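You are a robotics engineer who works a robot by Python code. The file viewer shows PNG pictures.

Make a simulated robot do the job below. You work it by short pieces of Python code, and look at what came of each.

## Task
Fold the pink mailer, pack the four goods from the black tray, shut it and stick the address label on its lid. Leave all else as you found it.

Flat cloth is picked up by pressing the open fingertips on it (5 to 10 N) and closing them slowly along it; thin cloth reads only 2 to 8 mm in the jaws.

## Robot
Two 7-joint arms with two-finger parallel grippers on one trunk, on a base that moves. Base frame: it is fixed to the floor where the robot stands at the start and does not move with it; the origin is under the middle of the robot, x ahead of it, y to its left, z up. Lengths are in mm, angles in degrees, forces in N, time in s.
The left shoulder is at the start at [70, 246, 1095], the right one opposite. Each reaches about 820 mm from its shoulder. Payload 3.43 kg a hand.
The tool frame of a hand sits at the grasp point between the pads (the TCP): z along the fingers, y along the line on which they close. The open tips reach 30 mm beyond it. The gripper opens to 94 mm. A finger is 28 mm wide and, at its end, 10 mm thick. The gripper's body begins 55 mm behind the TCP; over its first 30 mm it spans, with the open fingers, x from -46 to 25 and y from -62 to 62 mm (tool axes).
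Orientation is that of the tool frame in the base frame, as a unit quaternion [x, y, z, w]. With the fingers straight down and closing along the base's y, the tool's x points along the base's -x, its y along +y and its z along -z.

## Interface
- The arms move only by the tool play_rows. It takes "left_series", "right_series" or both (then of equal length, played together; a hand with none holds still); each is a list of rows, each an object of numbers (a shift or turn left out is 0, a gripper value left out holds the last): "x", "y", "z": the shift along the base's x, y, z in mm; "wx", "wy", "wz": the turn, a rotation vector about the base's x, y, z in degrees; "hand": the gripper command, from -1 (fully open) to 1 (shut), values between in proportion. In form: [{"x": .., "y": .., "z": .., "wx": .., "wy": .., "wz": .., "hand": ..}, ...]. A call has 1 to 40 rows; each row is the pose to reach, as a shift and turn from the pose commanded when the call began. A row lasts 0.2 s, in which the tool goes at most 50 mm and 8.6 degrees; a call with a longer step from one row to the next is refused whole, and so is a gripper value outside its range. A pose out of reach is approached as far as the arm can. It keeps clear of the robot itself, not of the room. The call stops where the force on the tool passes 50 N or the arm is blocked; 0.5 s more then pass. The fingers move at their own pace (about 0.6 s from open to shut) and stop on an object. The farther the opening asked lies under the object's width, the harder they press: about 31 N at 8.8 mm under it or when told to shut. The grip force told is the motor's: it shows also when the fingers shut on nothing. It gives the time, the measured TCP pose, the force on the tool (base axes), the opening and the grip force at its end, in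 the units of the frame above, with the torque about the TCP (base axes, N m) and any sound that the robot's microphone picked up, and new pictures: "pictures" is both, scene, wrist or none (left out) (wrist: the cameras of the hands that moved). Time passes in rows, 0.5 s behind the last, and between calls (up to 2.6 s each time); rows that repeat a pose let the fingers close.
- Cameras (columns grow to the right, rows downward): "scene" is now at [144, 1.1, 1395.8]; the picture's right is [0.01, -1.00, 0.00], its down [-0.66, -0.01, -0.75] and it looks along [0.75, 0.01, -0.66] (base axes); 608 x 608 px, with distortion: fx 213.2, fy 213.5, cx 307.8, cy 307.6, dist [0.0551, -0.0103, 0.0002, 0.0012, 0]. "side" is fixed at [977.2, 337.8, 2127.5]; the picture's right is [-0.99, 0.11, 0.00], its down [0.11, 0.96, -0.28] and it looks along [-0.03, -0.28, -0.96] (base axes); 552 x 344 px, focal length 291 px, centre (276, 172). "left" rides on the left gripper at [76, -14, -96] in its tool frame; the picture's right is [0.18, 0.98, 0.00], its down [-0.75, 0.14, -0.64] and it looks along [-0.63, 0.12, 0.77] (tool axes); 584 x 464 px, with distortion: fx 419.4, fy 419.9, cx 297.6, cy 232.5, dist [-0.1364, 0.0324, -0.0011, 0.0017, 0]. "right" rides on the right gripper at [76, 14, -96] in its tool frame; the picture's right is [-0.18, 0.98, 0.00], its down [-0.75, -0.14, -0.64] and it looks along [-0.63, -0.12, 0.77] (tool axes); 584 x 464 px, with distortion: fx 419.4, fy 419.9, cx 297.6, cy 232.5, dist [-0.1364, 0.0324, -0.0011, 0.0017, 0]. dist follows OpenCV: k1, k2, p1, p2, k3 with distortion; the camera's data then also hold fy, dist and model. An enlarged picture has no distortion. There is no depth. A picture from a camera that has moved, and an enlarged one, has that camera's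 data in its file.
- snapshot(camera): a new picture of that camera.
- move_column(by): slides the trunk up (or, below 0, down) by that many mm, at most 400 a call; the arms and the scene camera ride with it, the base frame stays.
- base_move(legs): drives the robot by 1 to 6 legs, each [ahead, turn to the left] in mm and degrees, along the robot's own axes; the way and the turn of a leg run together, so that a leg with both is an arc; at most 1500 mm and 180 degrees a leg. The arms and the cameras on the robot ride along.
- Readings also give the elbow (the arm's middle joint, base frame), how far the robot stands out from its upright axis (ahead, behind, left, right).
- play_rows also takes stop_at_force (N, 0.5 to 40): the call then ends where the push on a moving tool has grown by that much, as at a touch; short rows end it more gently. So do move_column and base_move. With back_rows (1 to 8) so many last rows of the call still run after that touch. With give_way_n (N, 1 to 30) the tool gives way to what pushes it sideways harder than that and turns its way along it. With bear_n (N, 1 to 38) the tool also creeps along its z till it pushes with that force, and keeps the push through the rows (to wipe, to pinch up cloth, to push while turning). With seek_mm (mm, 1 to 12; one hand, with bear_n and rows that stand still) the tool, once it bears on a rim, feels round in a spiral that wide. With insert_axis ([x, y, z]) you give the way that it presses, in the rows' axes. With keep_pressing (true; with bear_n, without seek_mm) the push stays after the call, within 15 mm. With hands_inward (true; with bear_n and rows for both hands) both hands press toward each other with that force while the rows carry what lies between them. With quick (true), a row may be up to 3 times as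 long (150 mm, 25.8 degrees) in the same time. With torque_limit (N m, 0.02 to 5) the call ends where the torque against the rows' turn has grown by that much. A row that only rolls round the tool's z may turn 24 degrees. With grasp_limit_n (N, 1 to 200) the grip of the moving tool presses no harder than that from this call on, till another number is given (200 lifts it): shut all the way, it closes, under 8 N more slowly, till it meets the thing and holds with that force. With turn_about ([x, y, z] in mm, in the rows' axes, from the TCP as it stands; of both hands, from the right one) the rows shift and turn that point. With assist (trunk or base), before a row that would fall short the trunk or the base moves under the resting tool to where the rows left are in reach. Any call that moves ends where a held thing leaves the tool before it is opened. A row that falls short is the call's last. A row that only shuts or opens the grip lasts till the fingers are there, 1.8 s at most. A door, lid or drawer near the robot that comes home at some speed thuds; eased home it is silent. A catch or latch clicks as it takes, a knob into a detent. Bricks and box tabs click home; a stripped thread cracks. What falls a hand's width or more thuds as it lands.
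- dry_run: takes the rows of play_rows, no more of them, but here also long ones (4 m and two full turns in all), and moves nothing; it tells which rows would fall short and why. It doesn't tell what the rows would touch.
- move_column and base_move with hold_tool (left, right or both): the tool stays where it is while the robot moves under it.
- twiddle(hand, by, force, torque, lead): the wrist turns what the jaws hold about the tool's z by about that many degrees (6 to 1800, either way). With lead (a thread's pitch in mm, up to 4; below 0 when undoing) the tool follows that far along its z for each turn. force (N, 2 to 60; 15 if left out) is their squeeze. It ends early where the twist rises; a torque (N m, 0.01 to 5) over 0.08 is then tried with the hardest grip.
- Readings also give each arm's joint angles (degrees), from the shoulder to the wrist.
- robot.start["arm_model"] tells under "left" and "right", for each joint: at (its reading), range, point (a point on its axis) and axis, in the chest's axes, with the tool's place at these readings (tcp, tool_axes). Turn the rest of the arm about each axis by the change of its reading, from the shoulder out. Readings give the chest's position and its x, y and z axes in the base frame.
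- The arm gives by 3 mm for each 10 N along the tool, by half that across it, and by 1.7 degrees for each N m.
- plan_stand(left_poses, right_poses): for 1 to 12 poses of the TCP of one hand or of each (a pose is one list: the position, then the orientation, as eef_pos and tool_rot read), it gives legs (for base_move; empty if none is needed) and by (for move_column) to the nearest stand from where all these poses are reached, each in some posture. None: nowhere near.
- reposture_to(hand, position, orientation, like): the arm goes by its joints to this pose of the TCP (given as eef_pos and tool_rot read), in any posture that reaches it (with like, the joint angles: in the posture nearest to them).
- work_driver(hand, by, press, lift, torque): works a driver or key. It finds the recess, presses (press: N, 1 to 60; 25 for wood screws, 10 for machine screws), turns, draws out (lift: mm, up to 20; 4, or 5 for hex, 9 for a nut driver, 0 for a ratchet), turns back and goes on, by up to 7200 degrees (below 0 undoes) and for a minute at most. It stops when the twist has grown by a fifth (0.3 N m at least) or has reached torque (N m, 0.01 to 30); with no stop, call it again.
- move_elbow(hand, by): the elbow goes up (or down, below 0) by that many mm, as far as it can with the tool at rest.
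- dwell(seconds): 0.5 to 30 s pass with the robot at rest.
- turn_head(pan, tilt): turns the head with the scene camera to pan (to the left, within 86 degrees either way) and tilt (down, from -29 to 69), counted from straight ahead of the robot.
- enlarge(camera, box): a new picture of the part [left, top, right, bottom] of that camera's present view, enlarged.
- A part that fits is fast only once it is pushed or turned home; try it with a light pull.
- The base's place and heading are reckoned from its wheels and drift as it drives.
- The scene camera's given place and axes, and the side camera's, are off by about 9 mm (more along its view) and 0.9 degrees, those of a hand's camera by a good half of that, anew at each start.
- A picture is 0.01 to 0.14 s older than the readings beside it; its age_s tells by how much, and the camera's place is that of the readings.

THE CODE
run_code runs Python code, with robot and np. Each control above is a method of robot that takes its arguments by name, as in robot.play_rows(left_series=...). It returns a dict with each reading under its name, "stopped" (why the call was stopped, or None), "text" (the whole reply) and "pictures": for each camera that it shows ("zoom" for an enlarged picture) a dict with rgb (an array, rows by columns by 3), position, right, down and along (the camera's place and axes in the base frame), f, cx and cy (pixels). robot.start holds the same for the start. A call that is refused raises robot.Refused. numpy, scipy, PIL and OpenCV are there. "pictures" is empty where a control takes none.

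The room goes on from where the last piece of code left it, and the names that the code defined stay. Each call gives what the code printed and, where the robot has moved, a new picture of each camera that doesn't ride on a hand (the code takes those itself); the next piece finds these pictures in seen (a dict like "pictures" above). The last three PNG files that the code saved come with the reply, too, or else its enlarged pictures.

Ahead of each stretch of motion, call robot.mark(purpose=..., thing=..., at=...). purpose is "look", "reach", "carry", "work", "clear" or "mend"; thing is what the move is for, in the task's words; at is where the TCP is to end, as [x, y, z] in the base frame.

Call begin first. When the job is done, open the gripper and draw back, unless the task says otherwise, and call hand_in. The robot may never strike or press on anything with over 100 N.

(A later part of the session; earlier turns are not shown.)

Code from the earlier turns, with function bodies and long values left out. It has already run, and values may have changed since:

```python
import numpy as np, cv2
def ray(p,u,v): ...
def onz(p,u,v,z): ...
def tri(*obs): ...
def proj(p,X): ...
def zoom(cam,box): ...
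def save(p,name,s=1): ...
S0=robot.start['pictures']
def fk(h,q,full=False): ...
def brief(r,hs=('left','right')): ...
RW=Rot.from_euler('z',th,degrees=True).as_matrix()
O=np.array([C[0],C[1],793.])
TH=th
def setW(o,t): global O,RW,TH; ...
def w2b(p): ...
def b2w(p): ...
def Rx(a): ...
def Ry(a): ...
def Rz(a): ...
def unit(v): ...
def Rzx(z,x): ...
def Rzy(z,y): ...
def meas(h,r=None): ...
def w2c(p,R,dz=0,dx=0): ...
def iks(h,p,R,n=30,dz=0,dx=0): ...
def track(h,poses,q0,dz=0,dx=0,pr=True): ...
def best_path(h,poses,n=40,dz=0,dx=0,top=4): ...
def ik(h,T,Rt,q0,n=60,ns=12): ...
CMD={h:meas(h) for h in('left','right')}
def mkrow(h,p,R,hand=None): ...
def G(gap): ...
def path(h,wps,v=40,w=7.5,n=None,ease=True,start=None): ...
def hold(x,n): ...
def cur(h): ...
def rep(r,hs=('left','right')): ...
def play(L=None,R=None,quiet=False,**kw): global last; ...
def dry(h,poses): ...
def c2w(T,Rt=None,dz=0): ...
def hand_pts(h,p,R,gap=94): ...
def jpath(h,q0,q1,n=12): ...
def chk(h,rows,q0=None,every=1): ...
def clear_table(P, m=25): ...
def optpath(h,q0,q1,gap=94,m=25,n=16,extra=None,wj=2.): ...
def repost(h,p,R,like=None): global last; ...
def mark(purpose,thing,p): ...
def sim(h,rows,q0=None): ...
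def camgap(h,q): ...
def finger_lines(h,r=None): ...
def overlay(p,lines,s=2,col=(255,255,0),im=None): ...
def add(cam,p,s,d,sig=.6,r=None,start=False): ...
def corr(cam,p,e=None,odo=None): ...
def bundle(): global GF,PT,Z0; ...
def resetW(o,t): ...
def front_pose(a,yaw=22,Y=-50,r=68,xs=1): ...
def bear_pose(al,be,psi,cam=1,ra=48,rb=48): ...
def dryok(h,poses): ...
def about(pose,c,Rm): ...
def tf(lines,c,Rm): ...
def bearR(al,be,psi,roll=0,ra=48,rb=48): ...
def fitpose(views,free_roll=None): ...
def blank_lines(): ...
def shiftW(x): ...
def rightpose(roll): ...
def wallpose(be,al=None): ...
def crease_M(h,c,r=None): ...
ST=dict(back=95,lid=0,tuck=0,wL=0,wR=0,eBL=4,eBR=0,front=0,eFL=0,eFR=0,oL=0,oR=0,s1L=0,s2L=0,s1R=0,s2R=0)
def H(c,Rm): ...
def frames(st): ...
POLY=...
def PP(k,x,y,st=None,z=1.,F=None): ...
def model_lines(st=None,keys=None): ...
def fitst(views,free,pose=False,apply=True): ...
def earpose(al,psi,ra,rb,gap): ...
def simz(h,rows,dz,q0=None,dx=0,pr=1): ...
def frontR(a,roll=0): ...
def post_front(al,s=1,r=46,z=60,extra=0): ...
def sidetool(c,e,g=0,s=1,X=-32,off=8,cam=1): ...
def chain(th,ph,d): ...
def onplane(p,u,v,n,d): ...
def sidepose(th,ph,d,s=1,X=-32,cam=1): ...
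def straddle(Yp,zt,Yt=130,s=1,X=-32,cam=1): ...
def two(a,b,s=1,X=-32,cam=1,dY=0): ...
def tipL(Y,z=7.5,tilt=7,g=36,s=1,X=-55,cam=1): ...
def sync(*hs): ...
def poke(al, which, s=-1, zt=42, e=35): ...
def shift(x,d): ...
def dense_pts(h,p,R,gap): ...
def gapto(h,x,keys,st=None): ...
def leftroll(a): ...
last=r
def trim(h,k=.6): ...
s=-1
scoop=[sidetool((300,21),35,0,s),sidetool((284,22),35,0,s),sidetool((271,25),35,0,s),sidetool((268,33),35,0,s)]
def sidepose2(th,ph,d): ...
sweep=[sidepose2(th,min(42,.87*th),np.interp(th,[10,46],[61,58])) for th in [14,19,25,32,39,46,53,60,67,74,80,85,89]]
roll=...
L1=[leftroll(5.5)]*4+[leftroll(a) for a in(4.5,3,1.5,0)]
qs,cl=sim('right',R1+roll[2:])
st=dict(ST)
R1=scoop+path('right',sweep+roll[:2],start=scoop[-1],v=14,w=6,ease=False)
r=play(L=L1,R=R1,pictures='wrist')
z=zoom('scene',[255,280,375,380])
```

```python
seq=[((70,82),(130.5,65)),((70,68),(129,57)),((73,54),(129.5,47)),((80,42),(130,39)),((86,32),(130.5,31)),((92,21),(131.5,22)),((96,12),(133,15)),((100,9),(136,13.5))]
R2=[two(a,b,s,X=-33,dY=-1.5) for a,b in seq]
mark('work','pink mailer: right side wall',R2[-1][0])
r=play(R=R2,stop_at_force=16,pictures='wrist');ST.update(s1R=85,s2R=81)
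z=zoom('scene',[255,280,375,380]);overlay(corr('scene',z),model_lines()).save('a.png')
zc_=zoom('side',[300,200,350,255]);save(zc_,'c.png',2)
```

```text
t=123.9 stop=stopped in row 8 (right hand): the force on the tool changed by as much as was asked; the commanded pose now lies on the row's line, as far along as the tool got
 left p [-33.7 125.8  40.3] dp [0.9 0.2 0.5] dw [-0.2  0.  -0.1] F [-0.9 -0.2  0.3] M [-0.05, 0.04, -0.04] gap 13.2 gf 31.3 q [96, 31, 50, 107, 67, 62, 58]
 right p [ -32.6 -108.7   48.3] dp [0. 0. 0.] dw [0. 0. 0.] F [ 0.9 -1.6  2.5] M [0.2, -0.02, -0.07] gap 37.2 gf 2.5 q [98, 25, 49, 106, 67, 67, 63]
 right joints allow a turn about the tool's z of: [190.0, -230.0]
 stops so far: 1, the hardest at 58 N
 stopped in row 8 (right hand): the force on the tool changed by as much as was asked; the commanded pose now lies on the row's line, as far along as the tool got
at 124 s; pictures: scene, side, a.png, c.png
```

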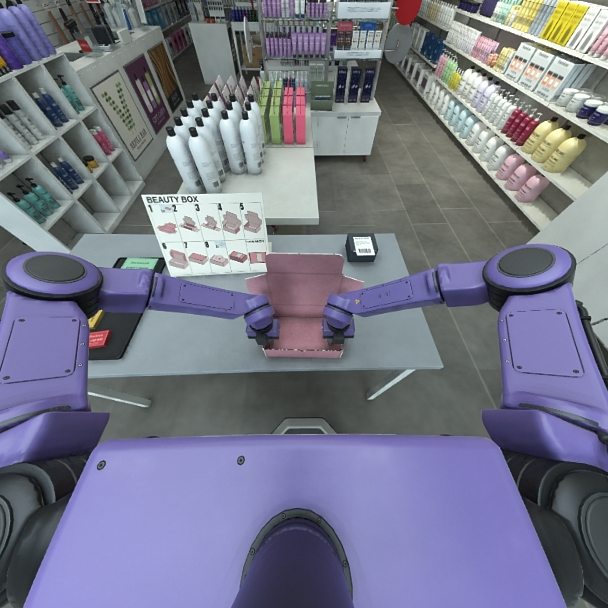

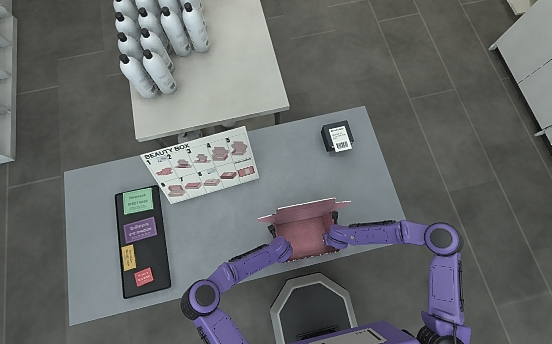

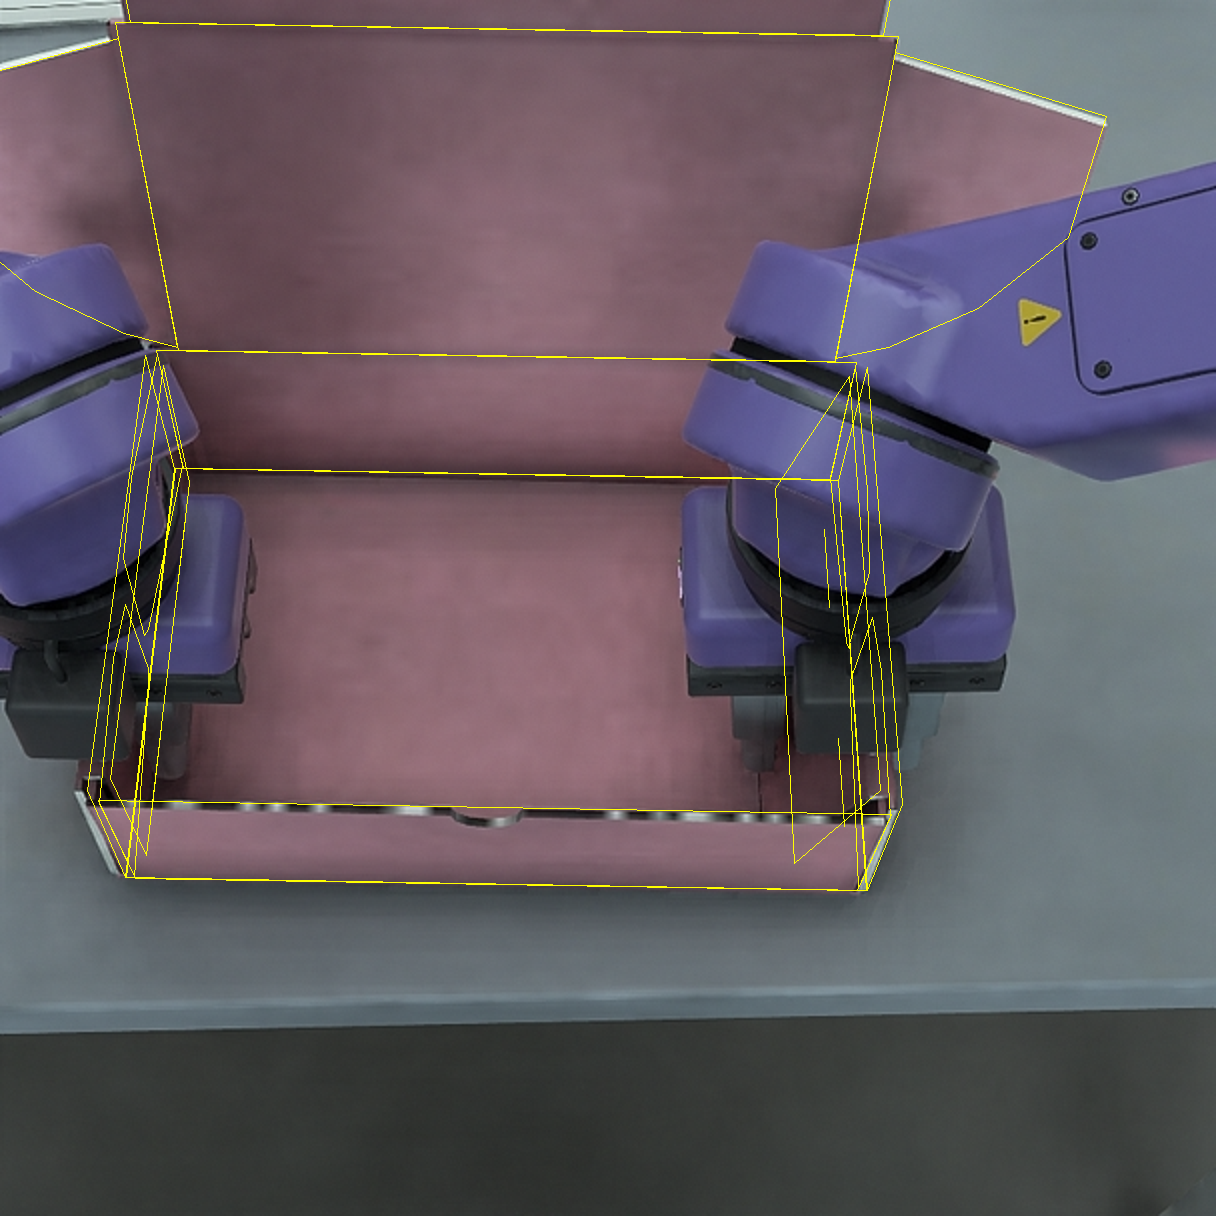

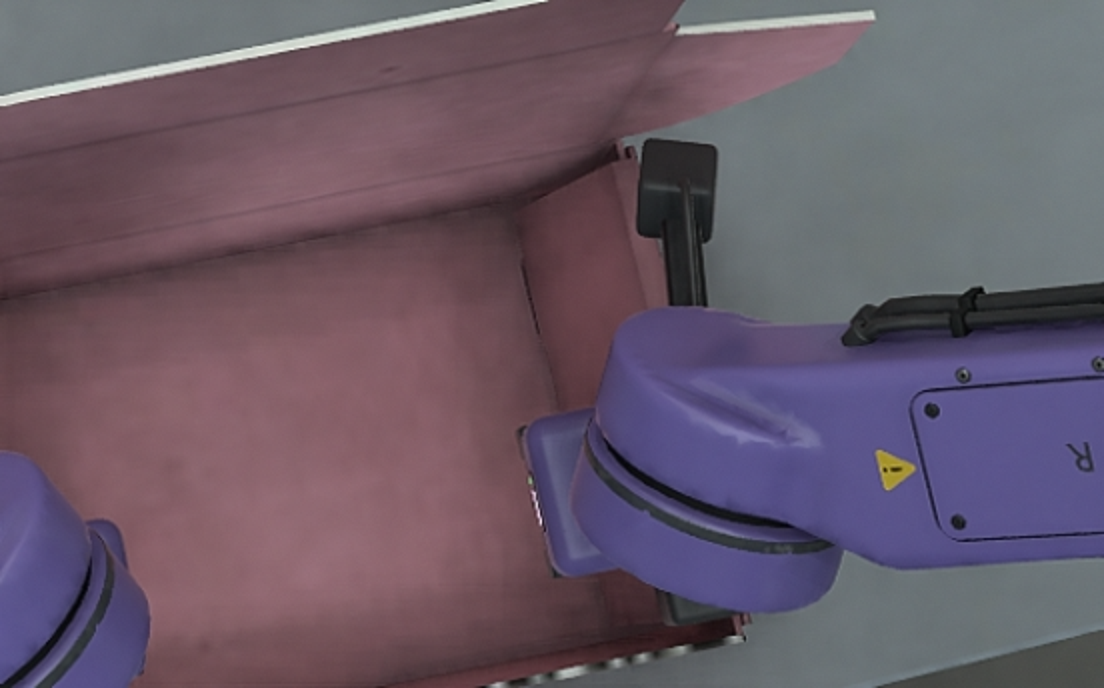

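```python
def tipR(Y,z=7.5,tilt=7,g=40): return tipL(Y-1.5,z,tilt,g,s=-1,X=-33)
a=[tipR(90,15,5,43),tipR(86,10,6,48),tipR(86,7.5,7,48),tipR(94,7.5,7,44),tipR(100,7.5,7,40)]
r=play(R=a,stop_at_force=20)
if not r['stopped']:
    p,R,_=cur('left');Ys=[106,112,118,124,129,134,138]
    r=play(R=[tipR(Y,7.5+(Y-100)*.04) for Y in Ys],L=[(p+[0,(Y-100)*.33,0],R,1) for Y in Ys],stop_at_force=28)
z=zoom('scene',[255,280,375,380]);overlay(corr('scene',z),model_lines()).save('a.png')
zc_=zoom('side',[300,200,350,255]);save(zc_,'c.png',2)
```

```text
t=125.5 stop=None
 left p [-33.9 124.4  40.8] dp [ 0.8 -1.2  1. ] dw [-0.2  0.1  0. ] F [ 0.1 -5.   0. ] M [-0.06, 0.07, 0.04] gap 13.2 gf 31.1 q [96, 30, 50, 107, 67, 62, 58]
 right p [ -31.7 -110.8   40.2] dp [1.3 3.9 0.5] dw [1.2 0.2 0. ] F [0.2 4.2 1.2] M [0.47, -0.0, -0.08] gap 41.1 gf 6.0 q [97, 24, 49, 105, 67, 67, 62]
 right joints allow a turn about the tool's z of: [190.0, -240.0]
 stops so far: 1, the hardest at 58 N
t=127.6 stop=stopped in row 7 (right hand): the force on the tool changed by as much as was asked; the commanded pose now lies on the row's line, as far along as the tool got
 left p [-33.6 124.9  41. ] dp [0. 0. 0.] dw [0. 0. 0.] F [-0.1 -3.6  0.2] M [-0.06, 0.02, 0.01] gap 13.2 gf 31.2 q [96, 30, 50, 107, 67, 62, 58]
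 right p [ -32.1 -134.8   40.5] dp [0. 0. 0.] dw [0. 0. 0.] F [ 0.1  4.4 -0.8] M [0.08, -0.01, -0.05] gap 40.5 gf 2.2 q [98, 29, 47, 107, 67, 66, 61]
 left joints allow a turn about the tool's z of: [230.0, -180.0]
 right joints allow a turn about the tool's z of: [190.0, -230.0]
 heard: click, click
 stops so far: 1, the hardest at 58 N
 stopped in row 7 (right hand): the force on the tool changed by as much as was asked; the commanded pose now lies on the row's line, as far along as the tool got
at 128 s; pictures: scene, side, a.png, c.png
```

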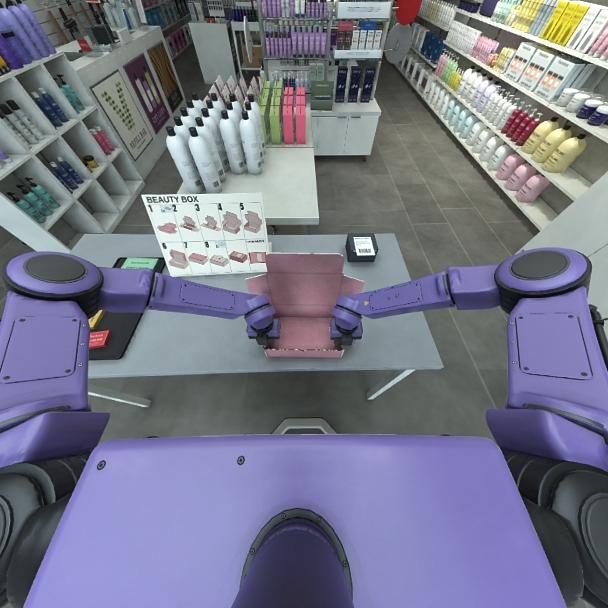

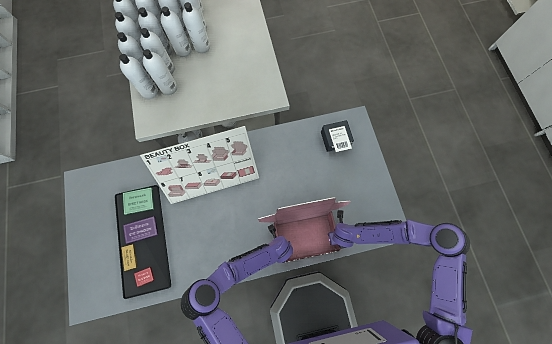

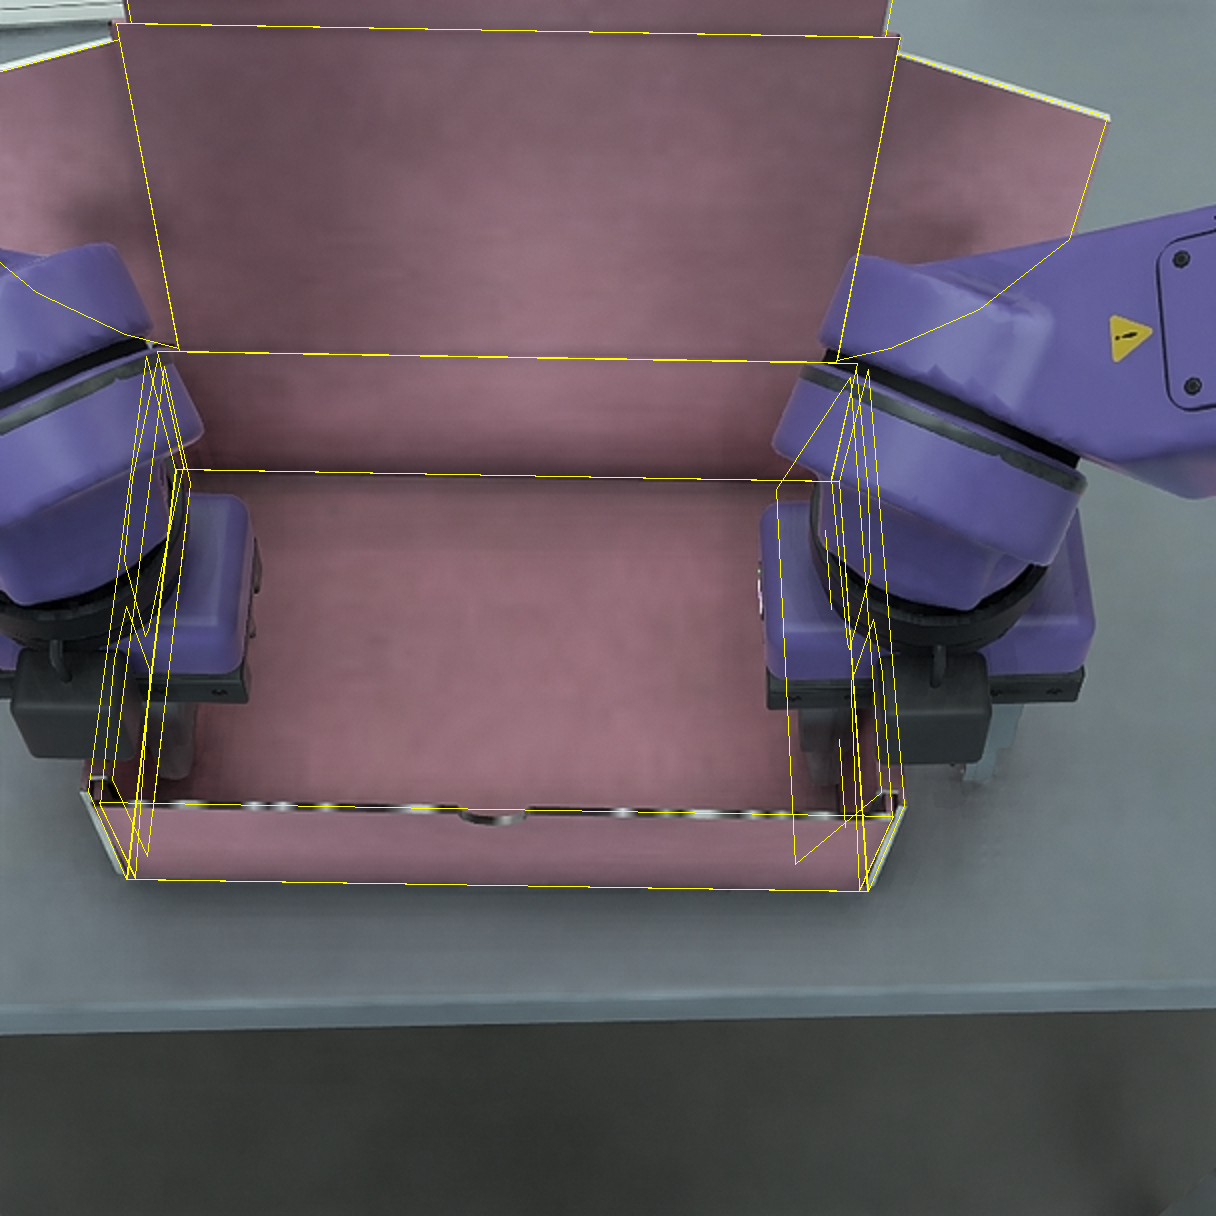

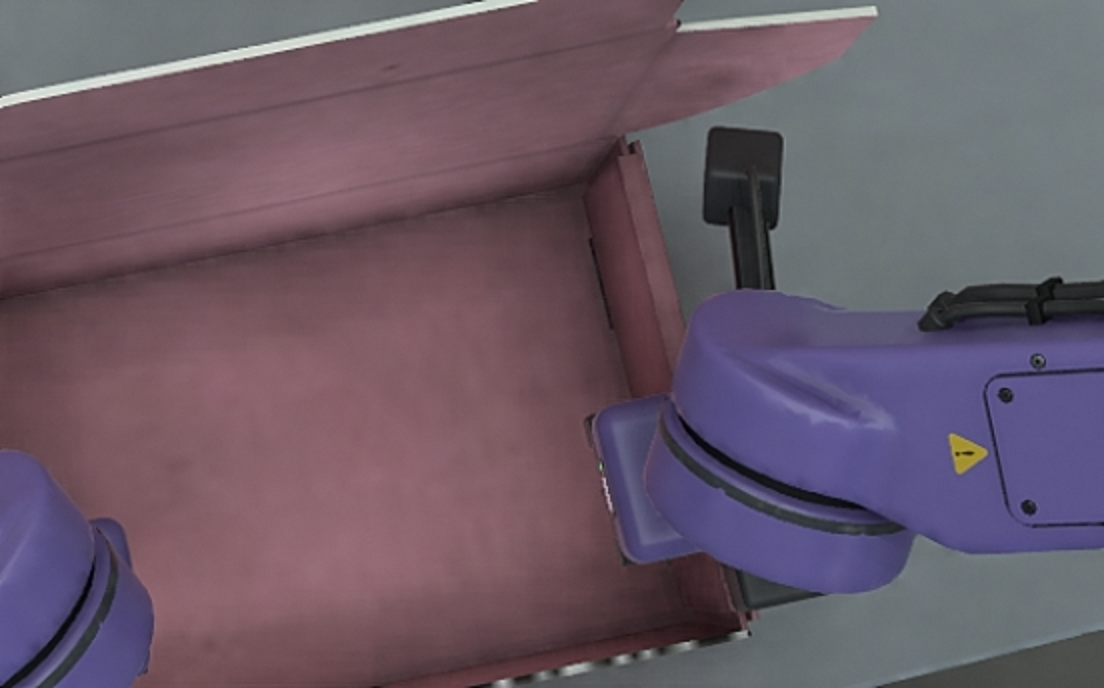

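```python
ST.update(oL=90,oR=90,s1L=90,s2L=90,s1R=90,s2R=90,eFL=90,eFR=90,eBL=90,eBR=90,front=88)
g1=zoom('side',[112,183,172,245]);g2=zoom('side',[112,238,172,300])
save(g1,'a.png',2);save(g2,'b.png',2)
g3=zoom('scene',[50,290,150,370]);save(g3,'c.png',2)
```

```text
at 128 s; pictures: a.png, b.png, c.png
```

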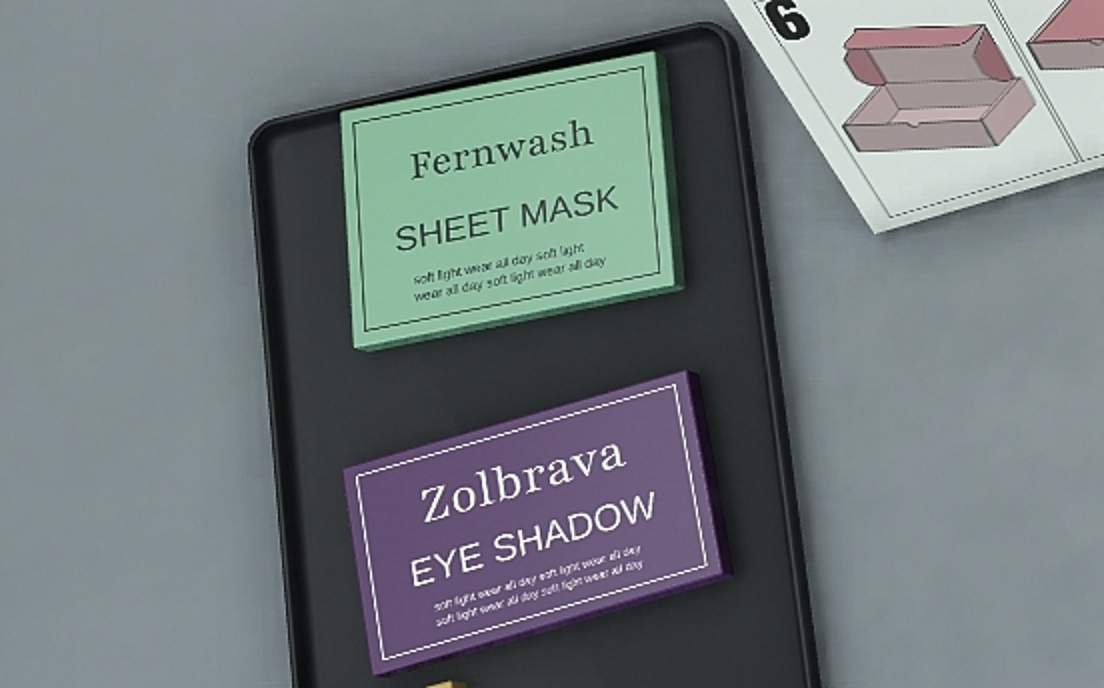

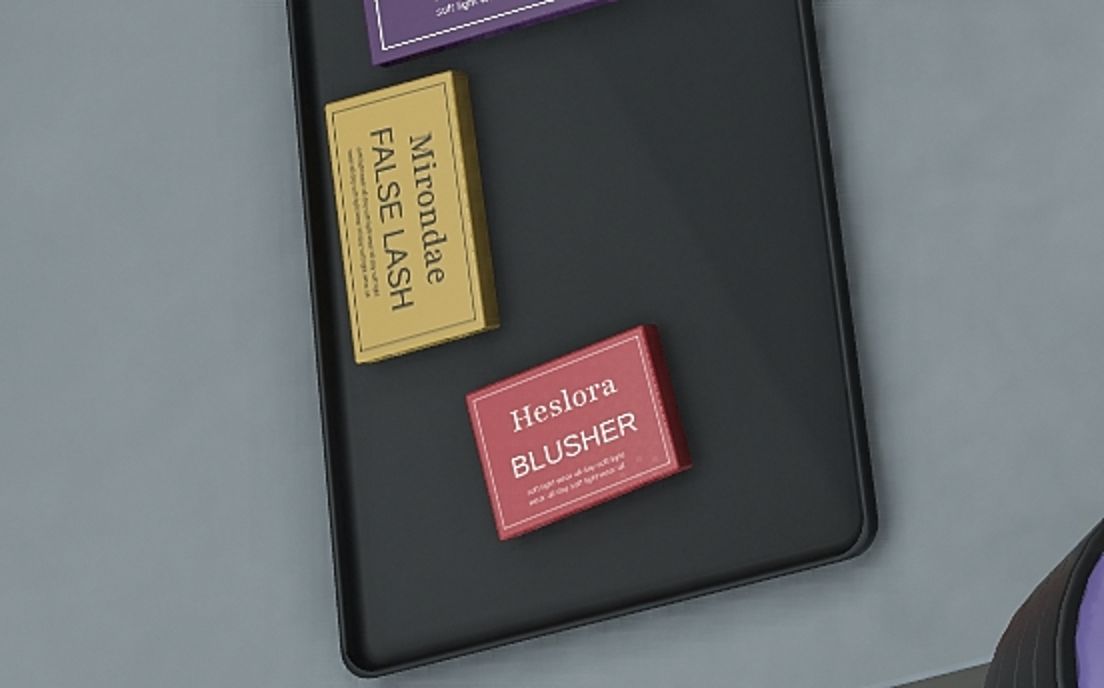

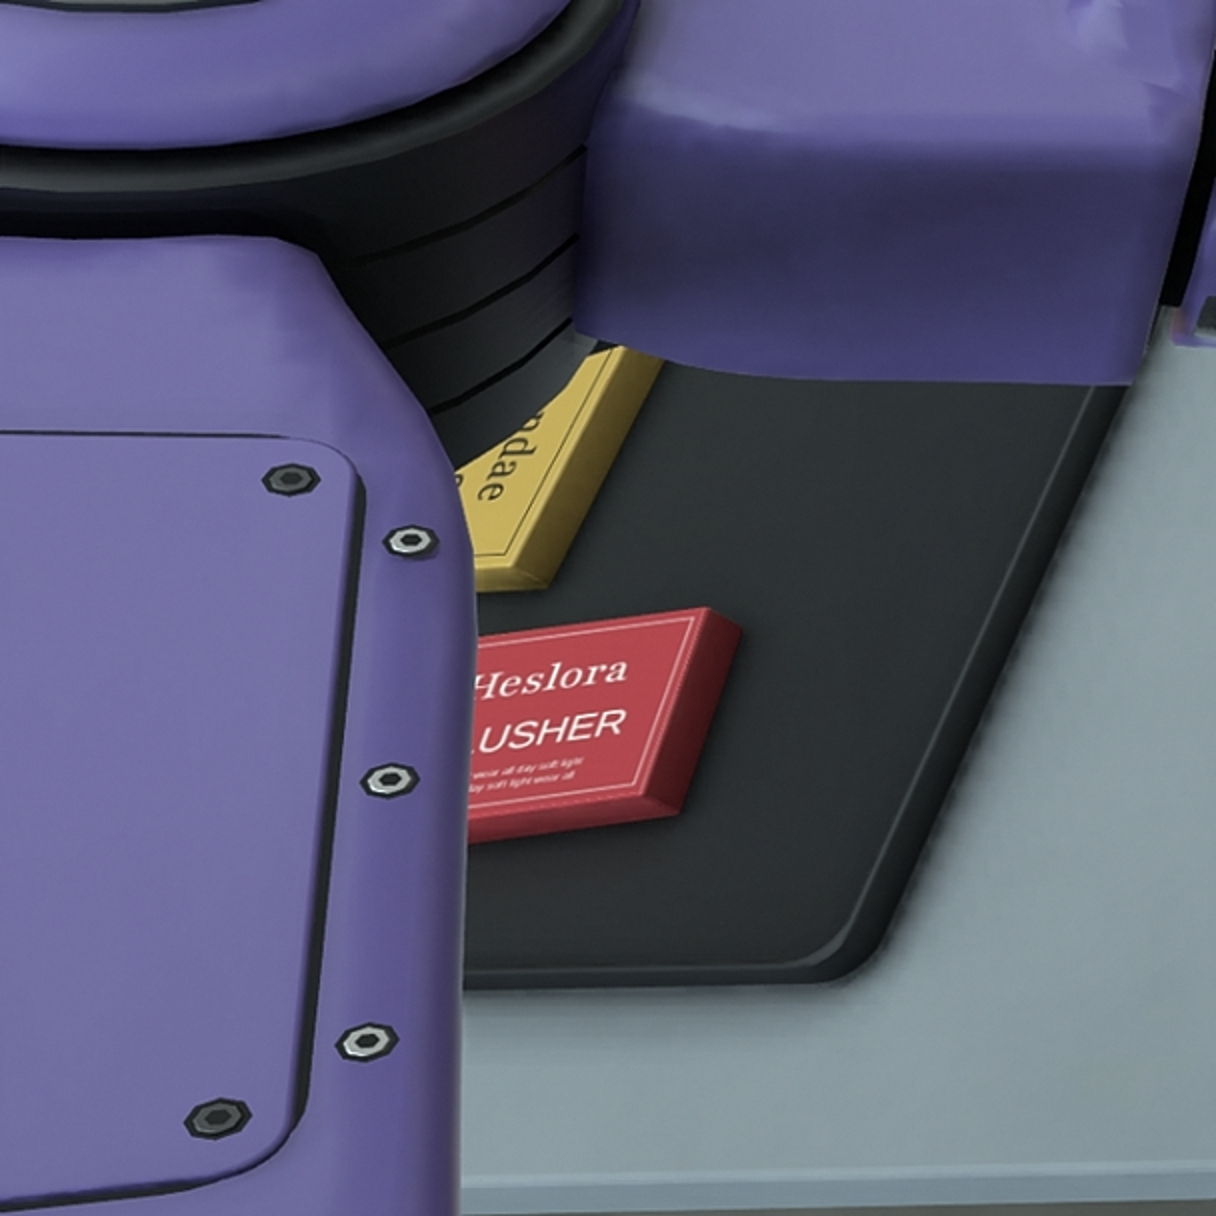

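```python
G1,G2,G3=corr('side',g1),corr('side',g2),corr('scene',g3)
def wz(p,u,v,z,s=2): return onplane(p,(u+.5)/s-.5,(v+.5)/s-.5,[0,0,1],z)
print('red tri',b2w(tri((G2,644/2,324/2),(G3,708/2,607/2))[0]),b2w(tri((G2,678/2,470/2),(G3,641/2,794/2))[0]),'bottom',b2w(tri((G2,692/2,466/2),(G3,679/2,814/2))[0]),tri((G2,692/2,466/2),(G3,679/2,814/2))[1])
print('yellow tri',b2w(tri((G2,485/2,329/2),(G3,513/2,566/2))[0]),b2w(tri((G2,500/2,326/2),(G3,550/2,587/2))[0]))
goods={'green':(G1,[(340,112),(656,51),(674,287),(354,348)],(685,289)),'purple':(G1,[(343,469),(688,370),(722,574),(373,676)],(734,574)),
'yellow':(G2,[(325,104),(451,70),(485,329),(356,363)],(500,326)),'red':(G2,[(466,396),(644,324),(678,470),(500,541)],(692,466))}
GD={}
for k,(p,cs,b) in goods.items():
    B=wz(p,*b,3);zs_=np.arange(8,40,.5);zt=zs_[np.argmin([np.linalg.norm((wz(p,*cs[2],zz)-B)[:2]) for zz in zs_])]
    P=np.array([wz(p,*c,zt) for c in cs]);e1=(P[0]-P[1]+P[3]-P[2])/2;e2=(P[0]-P[3]+P[1]-P[2])/2
    GD[k]=P;print(k,'top z',zt,'centre',P.mean(0),'size Y %.1f X %.1f'%(np.linalg.norm(e1),np.linalg.norm(e2)),'yaw %.1f %.1f'%(np.degrees(np.arctan2(-e1[0],e1[1])),np.degrees(np.arctan2(e2[1],e2[0]))));print(P)
print('tray',[wz(G1,*c,12) for c in[(248,125),(735,18)]],[wz(G2,*c,12) for c in[(343,682),(872,548)]])
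print('card',[wz(corr('side',S0['side']),*c,0,1) for c in[(171,204),(259,179)]],'robot',b2w(np.r_[last['robot x, y, heading'][:2],0]),TH,last['robot x, y, heading'][2])
```

```text
red tri [  3.3 673.2  19.4] [-51.1 664.   19.7] bottom [-50.9 664.2   6.3] [0.7, 0.7]
yellow tri [ 13.8 732.   19.6] [ 14.3 732.4   6.5]
green top z 13.0 centre [301.  709.6  13. ] size Y 128.7 X 99.2 yaw 0.2 0.1
[[350.1 774.3  13. ]
 [351.  645.1  13. ]
 [251.4 645.4  13. ]
 [251.4 773.6  13. ]]
purple top z 14.5 centre [168.4 707.2  14.5] size Y 137.9 X 83.3 yaw 5.4 4.9
[[203.4 779.6  14.5]
 [216.4 642.   14.5]
 [133.4 635.1  14.5]
 [120.5 772.1  14.5]]
yellow top z 15.5 centre [ 61.5 762.8  15.5] size Y 49.0 X 99.3 yaw 3.8 4.0
[[109.3 790.7  15.5]
 [112.8 741.8  15.5]
 [ 13.4 734.8  15.5]
 [ 10.5 783.8  15.5]]
red top z 16.5 centre [-30.4 704.3  16.5] size Y 69.0 X 55.4 yaw 10.6 9.4
[[ -9.6 742.9  16.5]
 [  3.5 674.7  16.5]
 [-51.6 666.   16.5]
 [-63.9 733.5  16.5]]
tray [array([352.2, 812. ,  12. ]), array([359.1, 612.3,  12. ])] [array([-102.,  796.,   12.]), array([-93.4, 598.4,  12. ])]
card [array([260.7, 568.1,   0. ]), array([299.4, 154.1,   0. ])] robot [-454.    -0.2 -801. ] -83.87346357653583 -83.1
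at 128 s; pictures: none, as the robot has not moved
```

```python
sdc=corr('side',S0['side']);scn=corr('scene',seen['scene'])
cardTL=b2w(tri((sdc,140,154.5),(scn,144,196))[0]);cardTR=b2w(tri((sdc,245,126),(scn,262,194.5))[0]);print('card top',cardTL,cardTR)
import contextlib
@contextlib.contextmanager
def stand(X,Y,hd,z=None):
    global last
    keep=last;last=dict(keep);Rb=RW@Rz(hd);c=w2b([X,Y,0]);c[2]=keep['chest position'][2] if z is None else O[2]+z
    last['chest position']=c;last['chest axes']=Rb.T
    try: yield
    finally: last=keep
def DNx(a): return Rzx([0,0,-1],[np.cos(np.radians(a)),np.sin(np.radians(a)),0])
def run_seq(h,poses,q0):
    q=np.array(q0,float);prev=None
    for name,p,R in poses:
        rows=path(h,[(p,R)],start=prev+(0,)) if prev else [(np.array(p,float),R)]
        worst=0;j4=0;cg=999
        for x in rows:
            q,e,pts=ik(h,*w2c(x[0],x[1]),q,n=30 if prev else 200,ns=5);worst=max(worst,e);j4=max(j4,q[3]);cg=min(cg,camgap(h,q))
        print('  ',name,np.round(q),'err %.0f j4max %.0f cam %.0f'%(worst,j4,cg),'elbow',np.round(c2w(pts[3])));prev=(np.array(p,float),R)
    return q
Yb=230
for S in[(-310,560,12,400),(-325,580,10,380)]:
  print(S)
  with stand(*S):
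    run_seq('right',[('start',[100,500,140],DNx(0)),('purple',[168,707,38],DNx(-85)),('up',[100,620,130],DNx(-88)),('box up',[-5,Yb,130],DNx(-90)),('box',[-5,Yb,35],DNx(-90)),('box up',[-5,Yb,125],DNx(-90)),('yellow',[47,762,40],DNx(4)),('box up',[-22,Yb+38,130],DNx(0)),('red',[-30,704,38],DNx(-80)),('red up',[-30,690,130],DNx(-80)),('green',[285,631,38],DNx(-90)),('green up',[200,620,130],DNx(-90)),('near',[40,560,130],DNx(-90))],last['right_joint angles'])
    run_seq('left',[('start',[20,980,140],DNx(0)),('green',[285,788,38],DNx(90)),('green up',[200,777,130],DNx(90)),('near',[40,717,130],DNx(90)),('box',[-5,Yb+78,130],DNx(90))],last['left_joint angles'])
```

```text
card top [416.8 582.9 254.4] [456.2 168.3 253.9]
(-310, 560, 12, 400)
   start [114.  43.  53. 125.  72.  75.  66.] err 0 j4max 125 cam 117 elbow [ 57. 201. 476.]
   purple [ 78.   4.  76.  70.  59.  86. 140.] err 0 j4max 124 cam 106 elbow [ 85. 399. 334.]
   up [ 81.  27.  86. 108.  48. 102. 150.] err 0 j4max 108 cam 93 elbow [ 93. 286. 356.]
   box up [ 72. 125.  83. 142.  52.  83. 104.] err 70 j4max 142 cam 90 elbow [-271.   57.  440.]
   box [ 70. 111.  66. 139.  41.  68. 119.] err 50 j4max 142 cam 115 elbow [-209.   44.  416.]
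   box up [ 72. 124.  82. 142.  52.  82. 105.] err 58 j4max 142 cam 115 elbow [-268.   56.  440.]
   yellow [74. -4. 78. 80. 48. 92. 67.] err 78 j4max 142 cam 105 elbow [ 67. 437. 313.]
   box up [ 83. 127.  72. 142.  42.  92.  17.] err 117 j4max 142 cam 117 elbow [-286.   59.  409.]
   red [ 54.   7.  90. 102.  16. 114. 149.] err 131 j4max 142 cam 86 elbow [ 40. 376. 228.]
   red up [ 60.   9.  98. 112.  17. 129. 144.] err 0 j4max 112 cam 72 elbow [ 61. 373. 258.]
   green [ 67.   9. 100.  52.  39.  97. 116.] err 0 j4max 111 cam 72 elbow [ 76. 376. 291.]
   green up [ 75.  24.  95.  88.  42. 108. 131.] err 0 j4max 88 cam 88 elbow [ 91. 303. 333.]
   near [ 66.  39.  97. 127.  32. 116. 150.] err 0 j4max 127 cam 83 elbow [ 62. 225. 304.]
   start [135.  75.  29. 121.  66.  83.   4.] err 0 j4max 121 cam 117 elbow [-271. 1102.  444.]
   green [82.  7. 67. 42. 80. 80. 90.] err 0 j4max 120 cam 117 elbow [-14. 882. 348.]
   green up [ 97.  27.  68.  85.  73.  85. 109.] err 0 j4max 85 cam 112 elbow [-51. 976. 420.]
   near [ 96.  37.  70. 122.  59.  88. 137.] err 0 j4max 122 cam 104 elbow [ -82. 1015.  415.]
   box [ 67. -21.  89.  63.  29. 115. 140.] err 184 j4max 121 cam 82 elbow [-33. 736. 296.]
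(-325, 580, 10, 380)
   start [117.  44.  53. 123.  75.  77.  59.] err 0 j4max 123 cam 117 elbow [ 23. 203. 465.]
   purple [ 82.   5.  75.  71.  63.  86. 137.] err 0 j4max 122 cam 106 elbow [ 68. 403. 332.]
   up [ 87.  28.  83. 108.  55. 100. 147.] err 0 j4max 108 cam 94 elbow [ 71. 288. 364.]
   box up [ 83. 122.  81. 142.  52.  94.  96.] err 35 j4max 142 cam 92 elbow [-292.   70.  392.]
   box [ 79. 112.  65. 137.  45.  75. 109.] err 16 j4max 142 cam 113 elbow [-247.   61.  384.]
   box up [ 80. 121.  83. 142.  53.  91.  98.] err 21 j4max 142 cam 113 elbow [-288.   69.  398.]
   yellow [78. -2. 77. 82. 52. 91. 66.] err 47 j4max 142 cam 107 elbow [ 56. 437. 314.]
   box up [ 91. 122.  73. 142.  45. 100.  10.] err 81 j4max 142 cam 117 elbow [-296.   71.  370.]
   red [ 60.  10.  88. 105.  23. 112. 150.] err 95 j4max 142 cam 87 elbow [ 37. 375. 234.]
   red up [ 66.  11.  97. 114.  24. 127. 144.] err 0 j4max 114 cam 73 elbow [ 53. 369. 264.]
   green [ 71.   8.  97.  49.  43.  97. 112.] err 0 j4max 112 cam 73 elbow [ 60. 389. 289.]
   green up [ 80.  24.  93.  86.  47. 107. 128.] err 0 j4max 86 cam 89 elbow [ 71. 310. 334.]
   near [ 73.  41.  94. 127.  39. 113. 148.] err 0 j4max 127 cam 84 elbow [ 41. 224. 314.]
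   start [137.  75.  30. 123.  67.  87.   6.] err 0 j4max 123 cam 117 elbow [-269. 1120.  428.]
   green [84.  6. 67. 41. 80. 83. 90.] err 0 j4max 121 cam 116 elbow [-16. 889. 336.]
   green up [ 98.  26.  69.  84.  74.  88. 109.] err 0 j4max 84 cam 111 elbow [-50. 983. 408.]
   near [ 97.  35.  72. 120.  62.  90. 138.] err 0 j4max 120 cam 102 elbow [ -76. 1021.  404.]
   box [ 74. -21.  90.  58.  37. 112. 141.] err 207 j4max 119 cam 83 elbow [-31. 749. 306.]
at 128 s; pictures: none, as the robot has not moved
```

```python
s=robot.snapshot(camera='scene'); save(s['pictures']['scene'],'a.png',1.5)
s2=robot.snapshot(camera='side'); save(s2['pictures']['side'],'b.png',2)
print(s['text'][:3000])
import inspect
```

```text
taken
at 128 s; pictures: a.png, b.png
```

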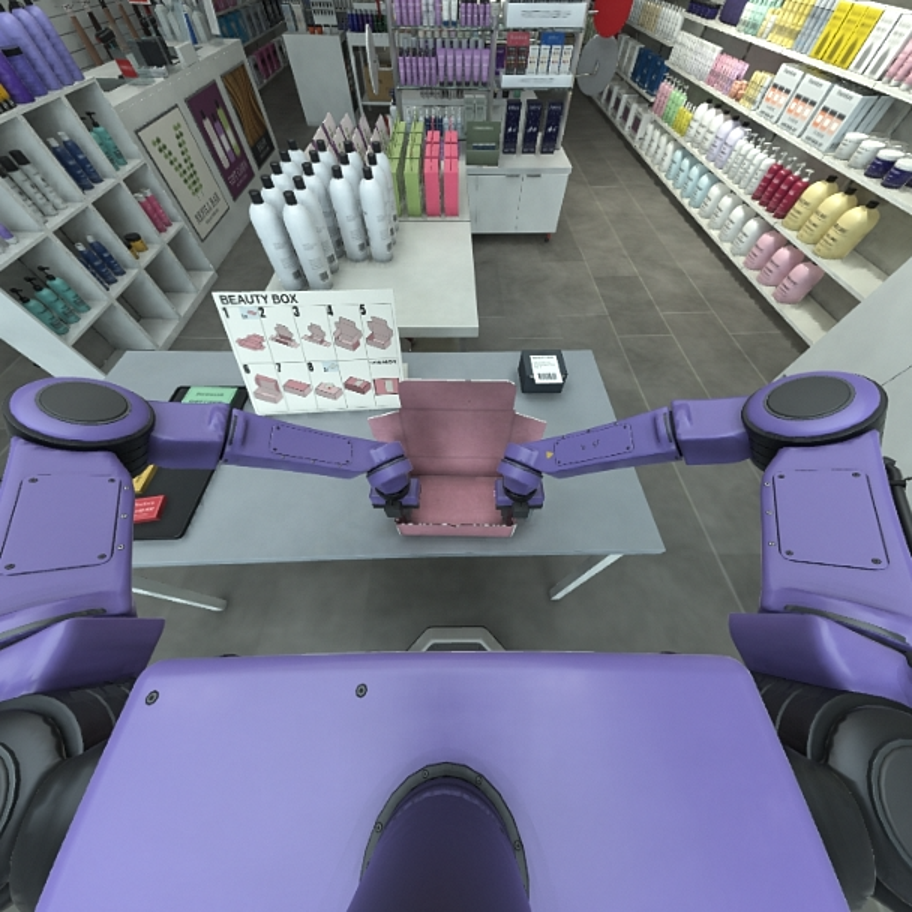

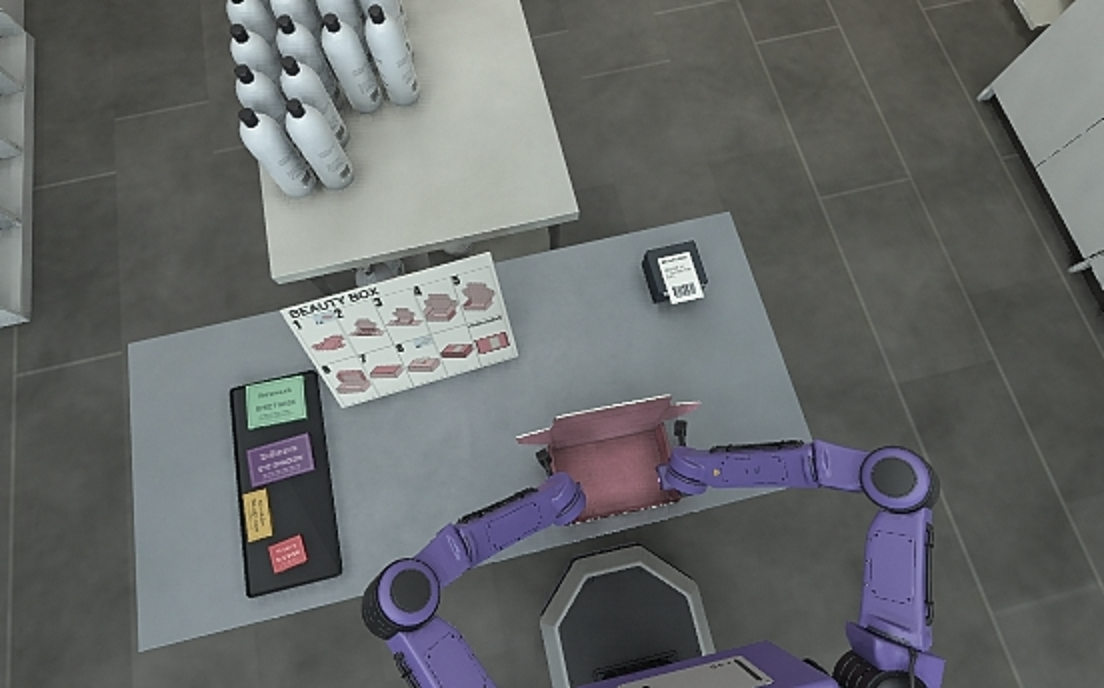

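```python
z1=zoom('scene',[135,185,275,285]); save(z1,'a.png',1.6)
z2=zoom('side',[105,178,185,302]); save(z2,'b.png',1.5)
z3=zoom('scene',[335,222,391,272]); save(z3,'c.png',1.3)
print(z1['rgb'].shape,z2['rgb'].shape)
print(last['text'][:2500])
```

```text
(608, 608, 3) (344, 552, 3)
clock: 127.6
left_eef_pos: [961.5, 313.2, 842.0]
left_tool_rot: [0.741, -0.671, -0.001, 0.0]
left_force: [-3.6, -0.3, 0.2]
left_moment: [0.01, 0.06, 0.01]
left_finger_gap: 13.2
left_finger_force: 31.2
left_joint angles: [96.4, 30.5, 49.9, 107.1, 67.3, 62.2, 58.4]
left_elbow: [1200.1, 432.0, 1234.9]
right_eef_pos: [703.5, 284.0, 841.5]
right_tool_rot: [0.744, -0.666, -0.031, 0.03]
right_force: [4.4, 0.4, -0.8]
right_moment: [0.0, -0.08, -0.05]
right_finger_gap: 40.5
right_finger_force: 2.2
right_joint angles: [98.4, 28.8, 47.4, 107.3, 66.6, 65.6, 60.6]
right_elbow: [463.2, 340.7, 1247.2]
left joints allow a turn about the tool's z of: [230.0, -180.0]
right joints allow a turn about the tool's z of: [190.0, -230.0]
trunk travel left (down, up): [-805.0, 35.0]
robot x, y, heading: [792.3, 717.8, -83.1]
stands out: [526.0, 272.0, 450.0, 441.0]
chest position: [790.4, 717.6, 1223.8]
chest axes: [[0.1226, -0.9925, -0.0005], [0.9925, 0.1226, -0.0003], [0.0003, -0.0005, 1.0]]
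head pan, tilt: [0.1, 57.9]
heard: click, click
stops so far: 1, the hardest at 58 N
stopped in row 7 (right hand): the force on the tool changed by as much as was asked; the commanded pose now lies on the row's line, as far along as the tool got
at 128 s; pictures: a.png, b.png, c.png
```

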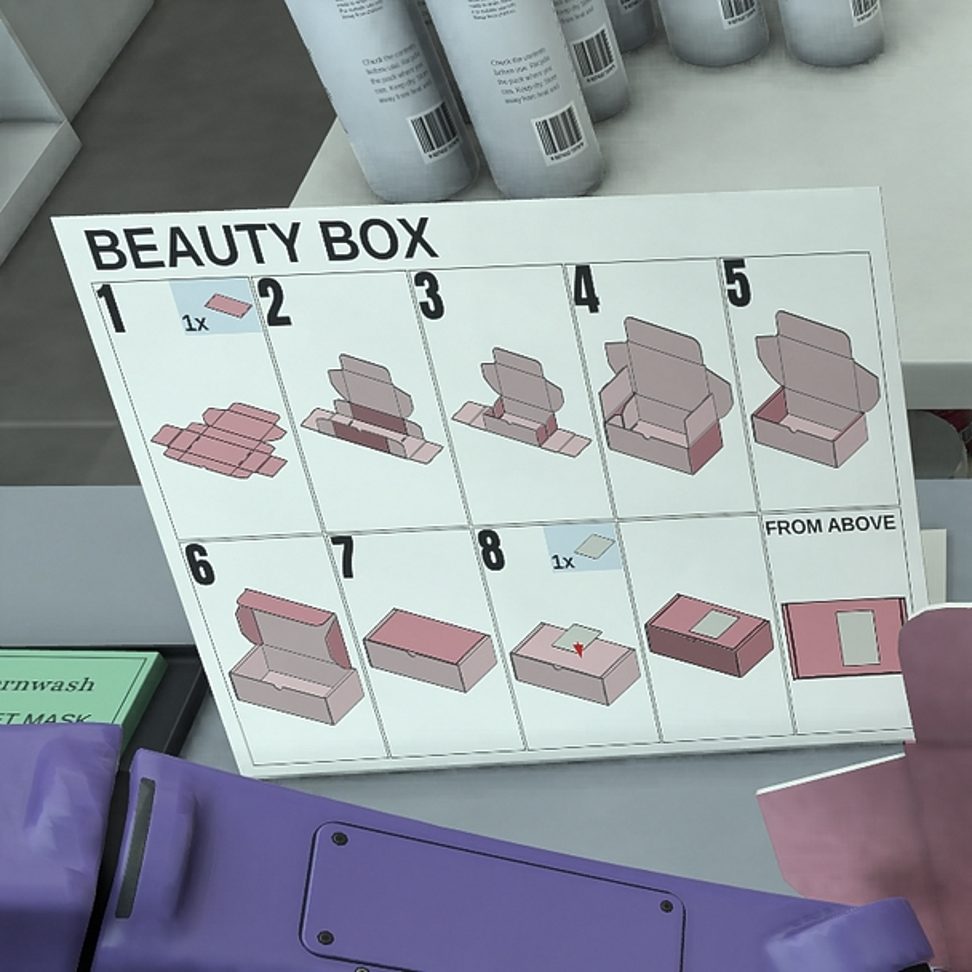

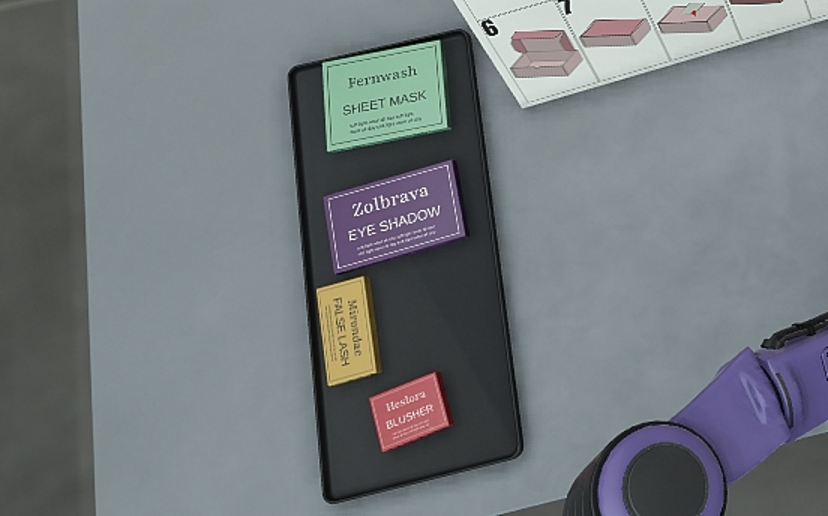

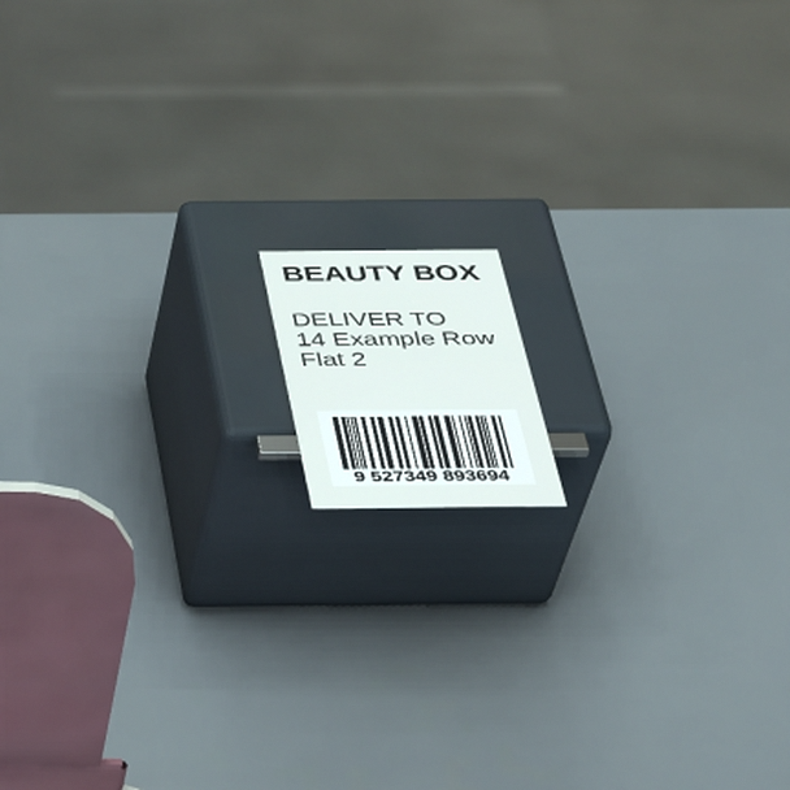

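```python
print(ST); 
for k,v in POLY.items(): print(k,np.round(np.array(v),1).tolist())
print(robot.start['arm_model']['left'])
```

```text
{'back': np.float64(87.58286958384446), 'lid': np.float64(-2.5303798084105855), 'tuck': 0, 'wL': 0, 'wR': 0, 'eBL': 90, 'eBR': 90, 'front': 88, 'eFL': 90, 'eFR': 90, 'oL': 90, 'oR': 90, 's1L': 90, 's2L': 90, 's1R': 90, 's2R': 90}
base [[-80, -125], [80, -125], [80, 125], [-80, 125]]
back [[80, -122], [156, -122], [156, 122], [80, 122]]
lid [[156.5, -114.5], [310.5, -114.5], [310.5, 114.5], [156.5, 114.5]]
tuck [[310.5, -110.0], [362.0, -110.0], [376.0, -104.0], [382.0, -90.0], [382.0, 90.0], [376.0, 104.0], [362.0, 110.0], [310.5, 110.0]]
front [[-80, -122], [-156, -122], [-156, 122], [-80, 122]]
wL [[158.0, 114.5], [165.0, 132.0], [187.0, 159.0], [223.4, 182.0], [279.0, 182.0], [304.0, 114.5]]
eBL [[82.0, 122.0], [82.0, 192.0], [85.0, 196.0], [138.5, 196.0], [151.0, 171.5], [153.5, 122.0]]
eFL [[-82.0, 122.0], [-82.0, 192.0], [-85.0, 196.0], [-138.5, 196.0], [-151.0, 171.5], [-153.5, 122.0]]
oL [[-80.0, 125.3], [-80.0, 203.0], [80.0, 203.0], [80.0, 125.3]]
iL [[-76.0, 209.7], [-72.8, 285.0], [72.8, 285.0], [76.0, 209.7]]
wR [[158.0, -114.5], [165.0, -132.0], [187.0, -159.0], [223.4, -182.0], [279.0, -182.0], [304.0, -114.5]]
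eBR [[82.0, -122.0], [82.0, -192.0], [85.0, -196.0], [138.5, -196.0], [151.0, -171.5], [153.5, -122.0]]
eFR [[-82.0, -122.0], [-82.0, -192.0], [-85.0, -196.0], [-138.5, -196.0], [-151.0, -171.5], [-153.5, -122.0]]
oR [[-80.0, -125.3], [-80.0, -203.0], [80.0, -203.0], [80.0, -125.3]]
iR [[-76.0, -209.7], [-72.8, -285.0], [72.8, -285.0], [76.0, -209.7]]
{'at': [151.56, 8.69, -56.8, 84.43, 45.37, -87.26, -35.48], 'range': [[-66.0, 170.0], [-23.0, 147.0], [-147.0, 147.0], [2.0, 144.0], [-164.0, 164.0], [-164.0, 164.0], [-172.0, 172.0]], 'point': [[69.9, 177.1, 0.1], [69.9, 246.3, 0.1], [110.8, 259.5, 75.6], [218.7, 314.6, 240.7], [281.1, 406.4, 236.9], [386.9, 597.0, 171.9], [386.9, 597.0, 116.9]], 'axis': [[0.0, -1.0, 0.0], [-0.8794, 0.0, 0.4762], [-0.4707, -0.1511, -0.8693], [-0.7752, 0.5413, 0.3257], [-0.465, -0.8379, 0.2858], [0.5025, -0.7052, 0.5002], [-0.0002, -0.0001, 1.0]], 'slides': [False, False, False, False, False, False, False], 'tcp': [386.9, 597.0, -18.1], 'tool_axes': [[-1.0, -0.0001, -0.0002], [-0.0001, 1.0, 0.0001], [0.0002, 0.0001, -1.0]]}
at 128 s; pictures: none, as the robot has not moved
```

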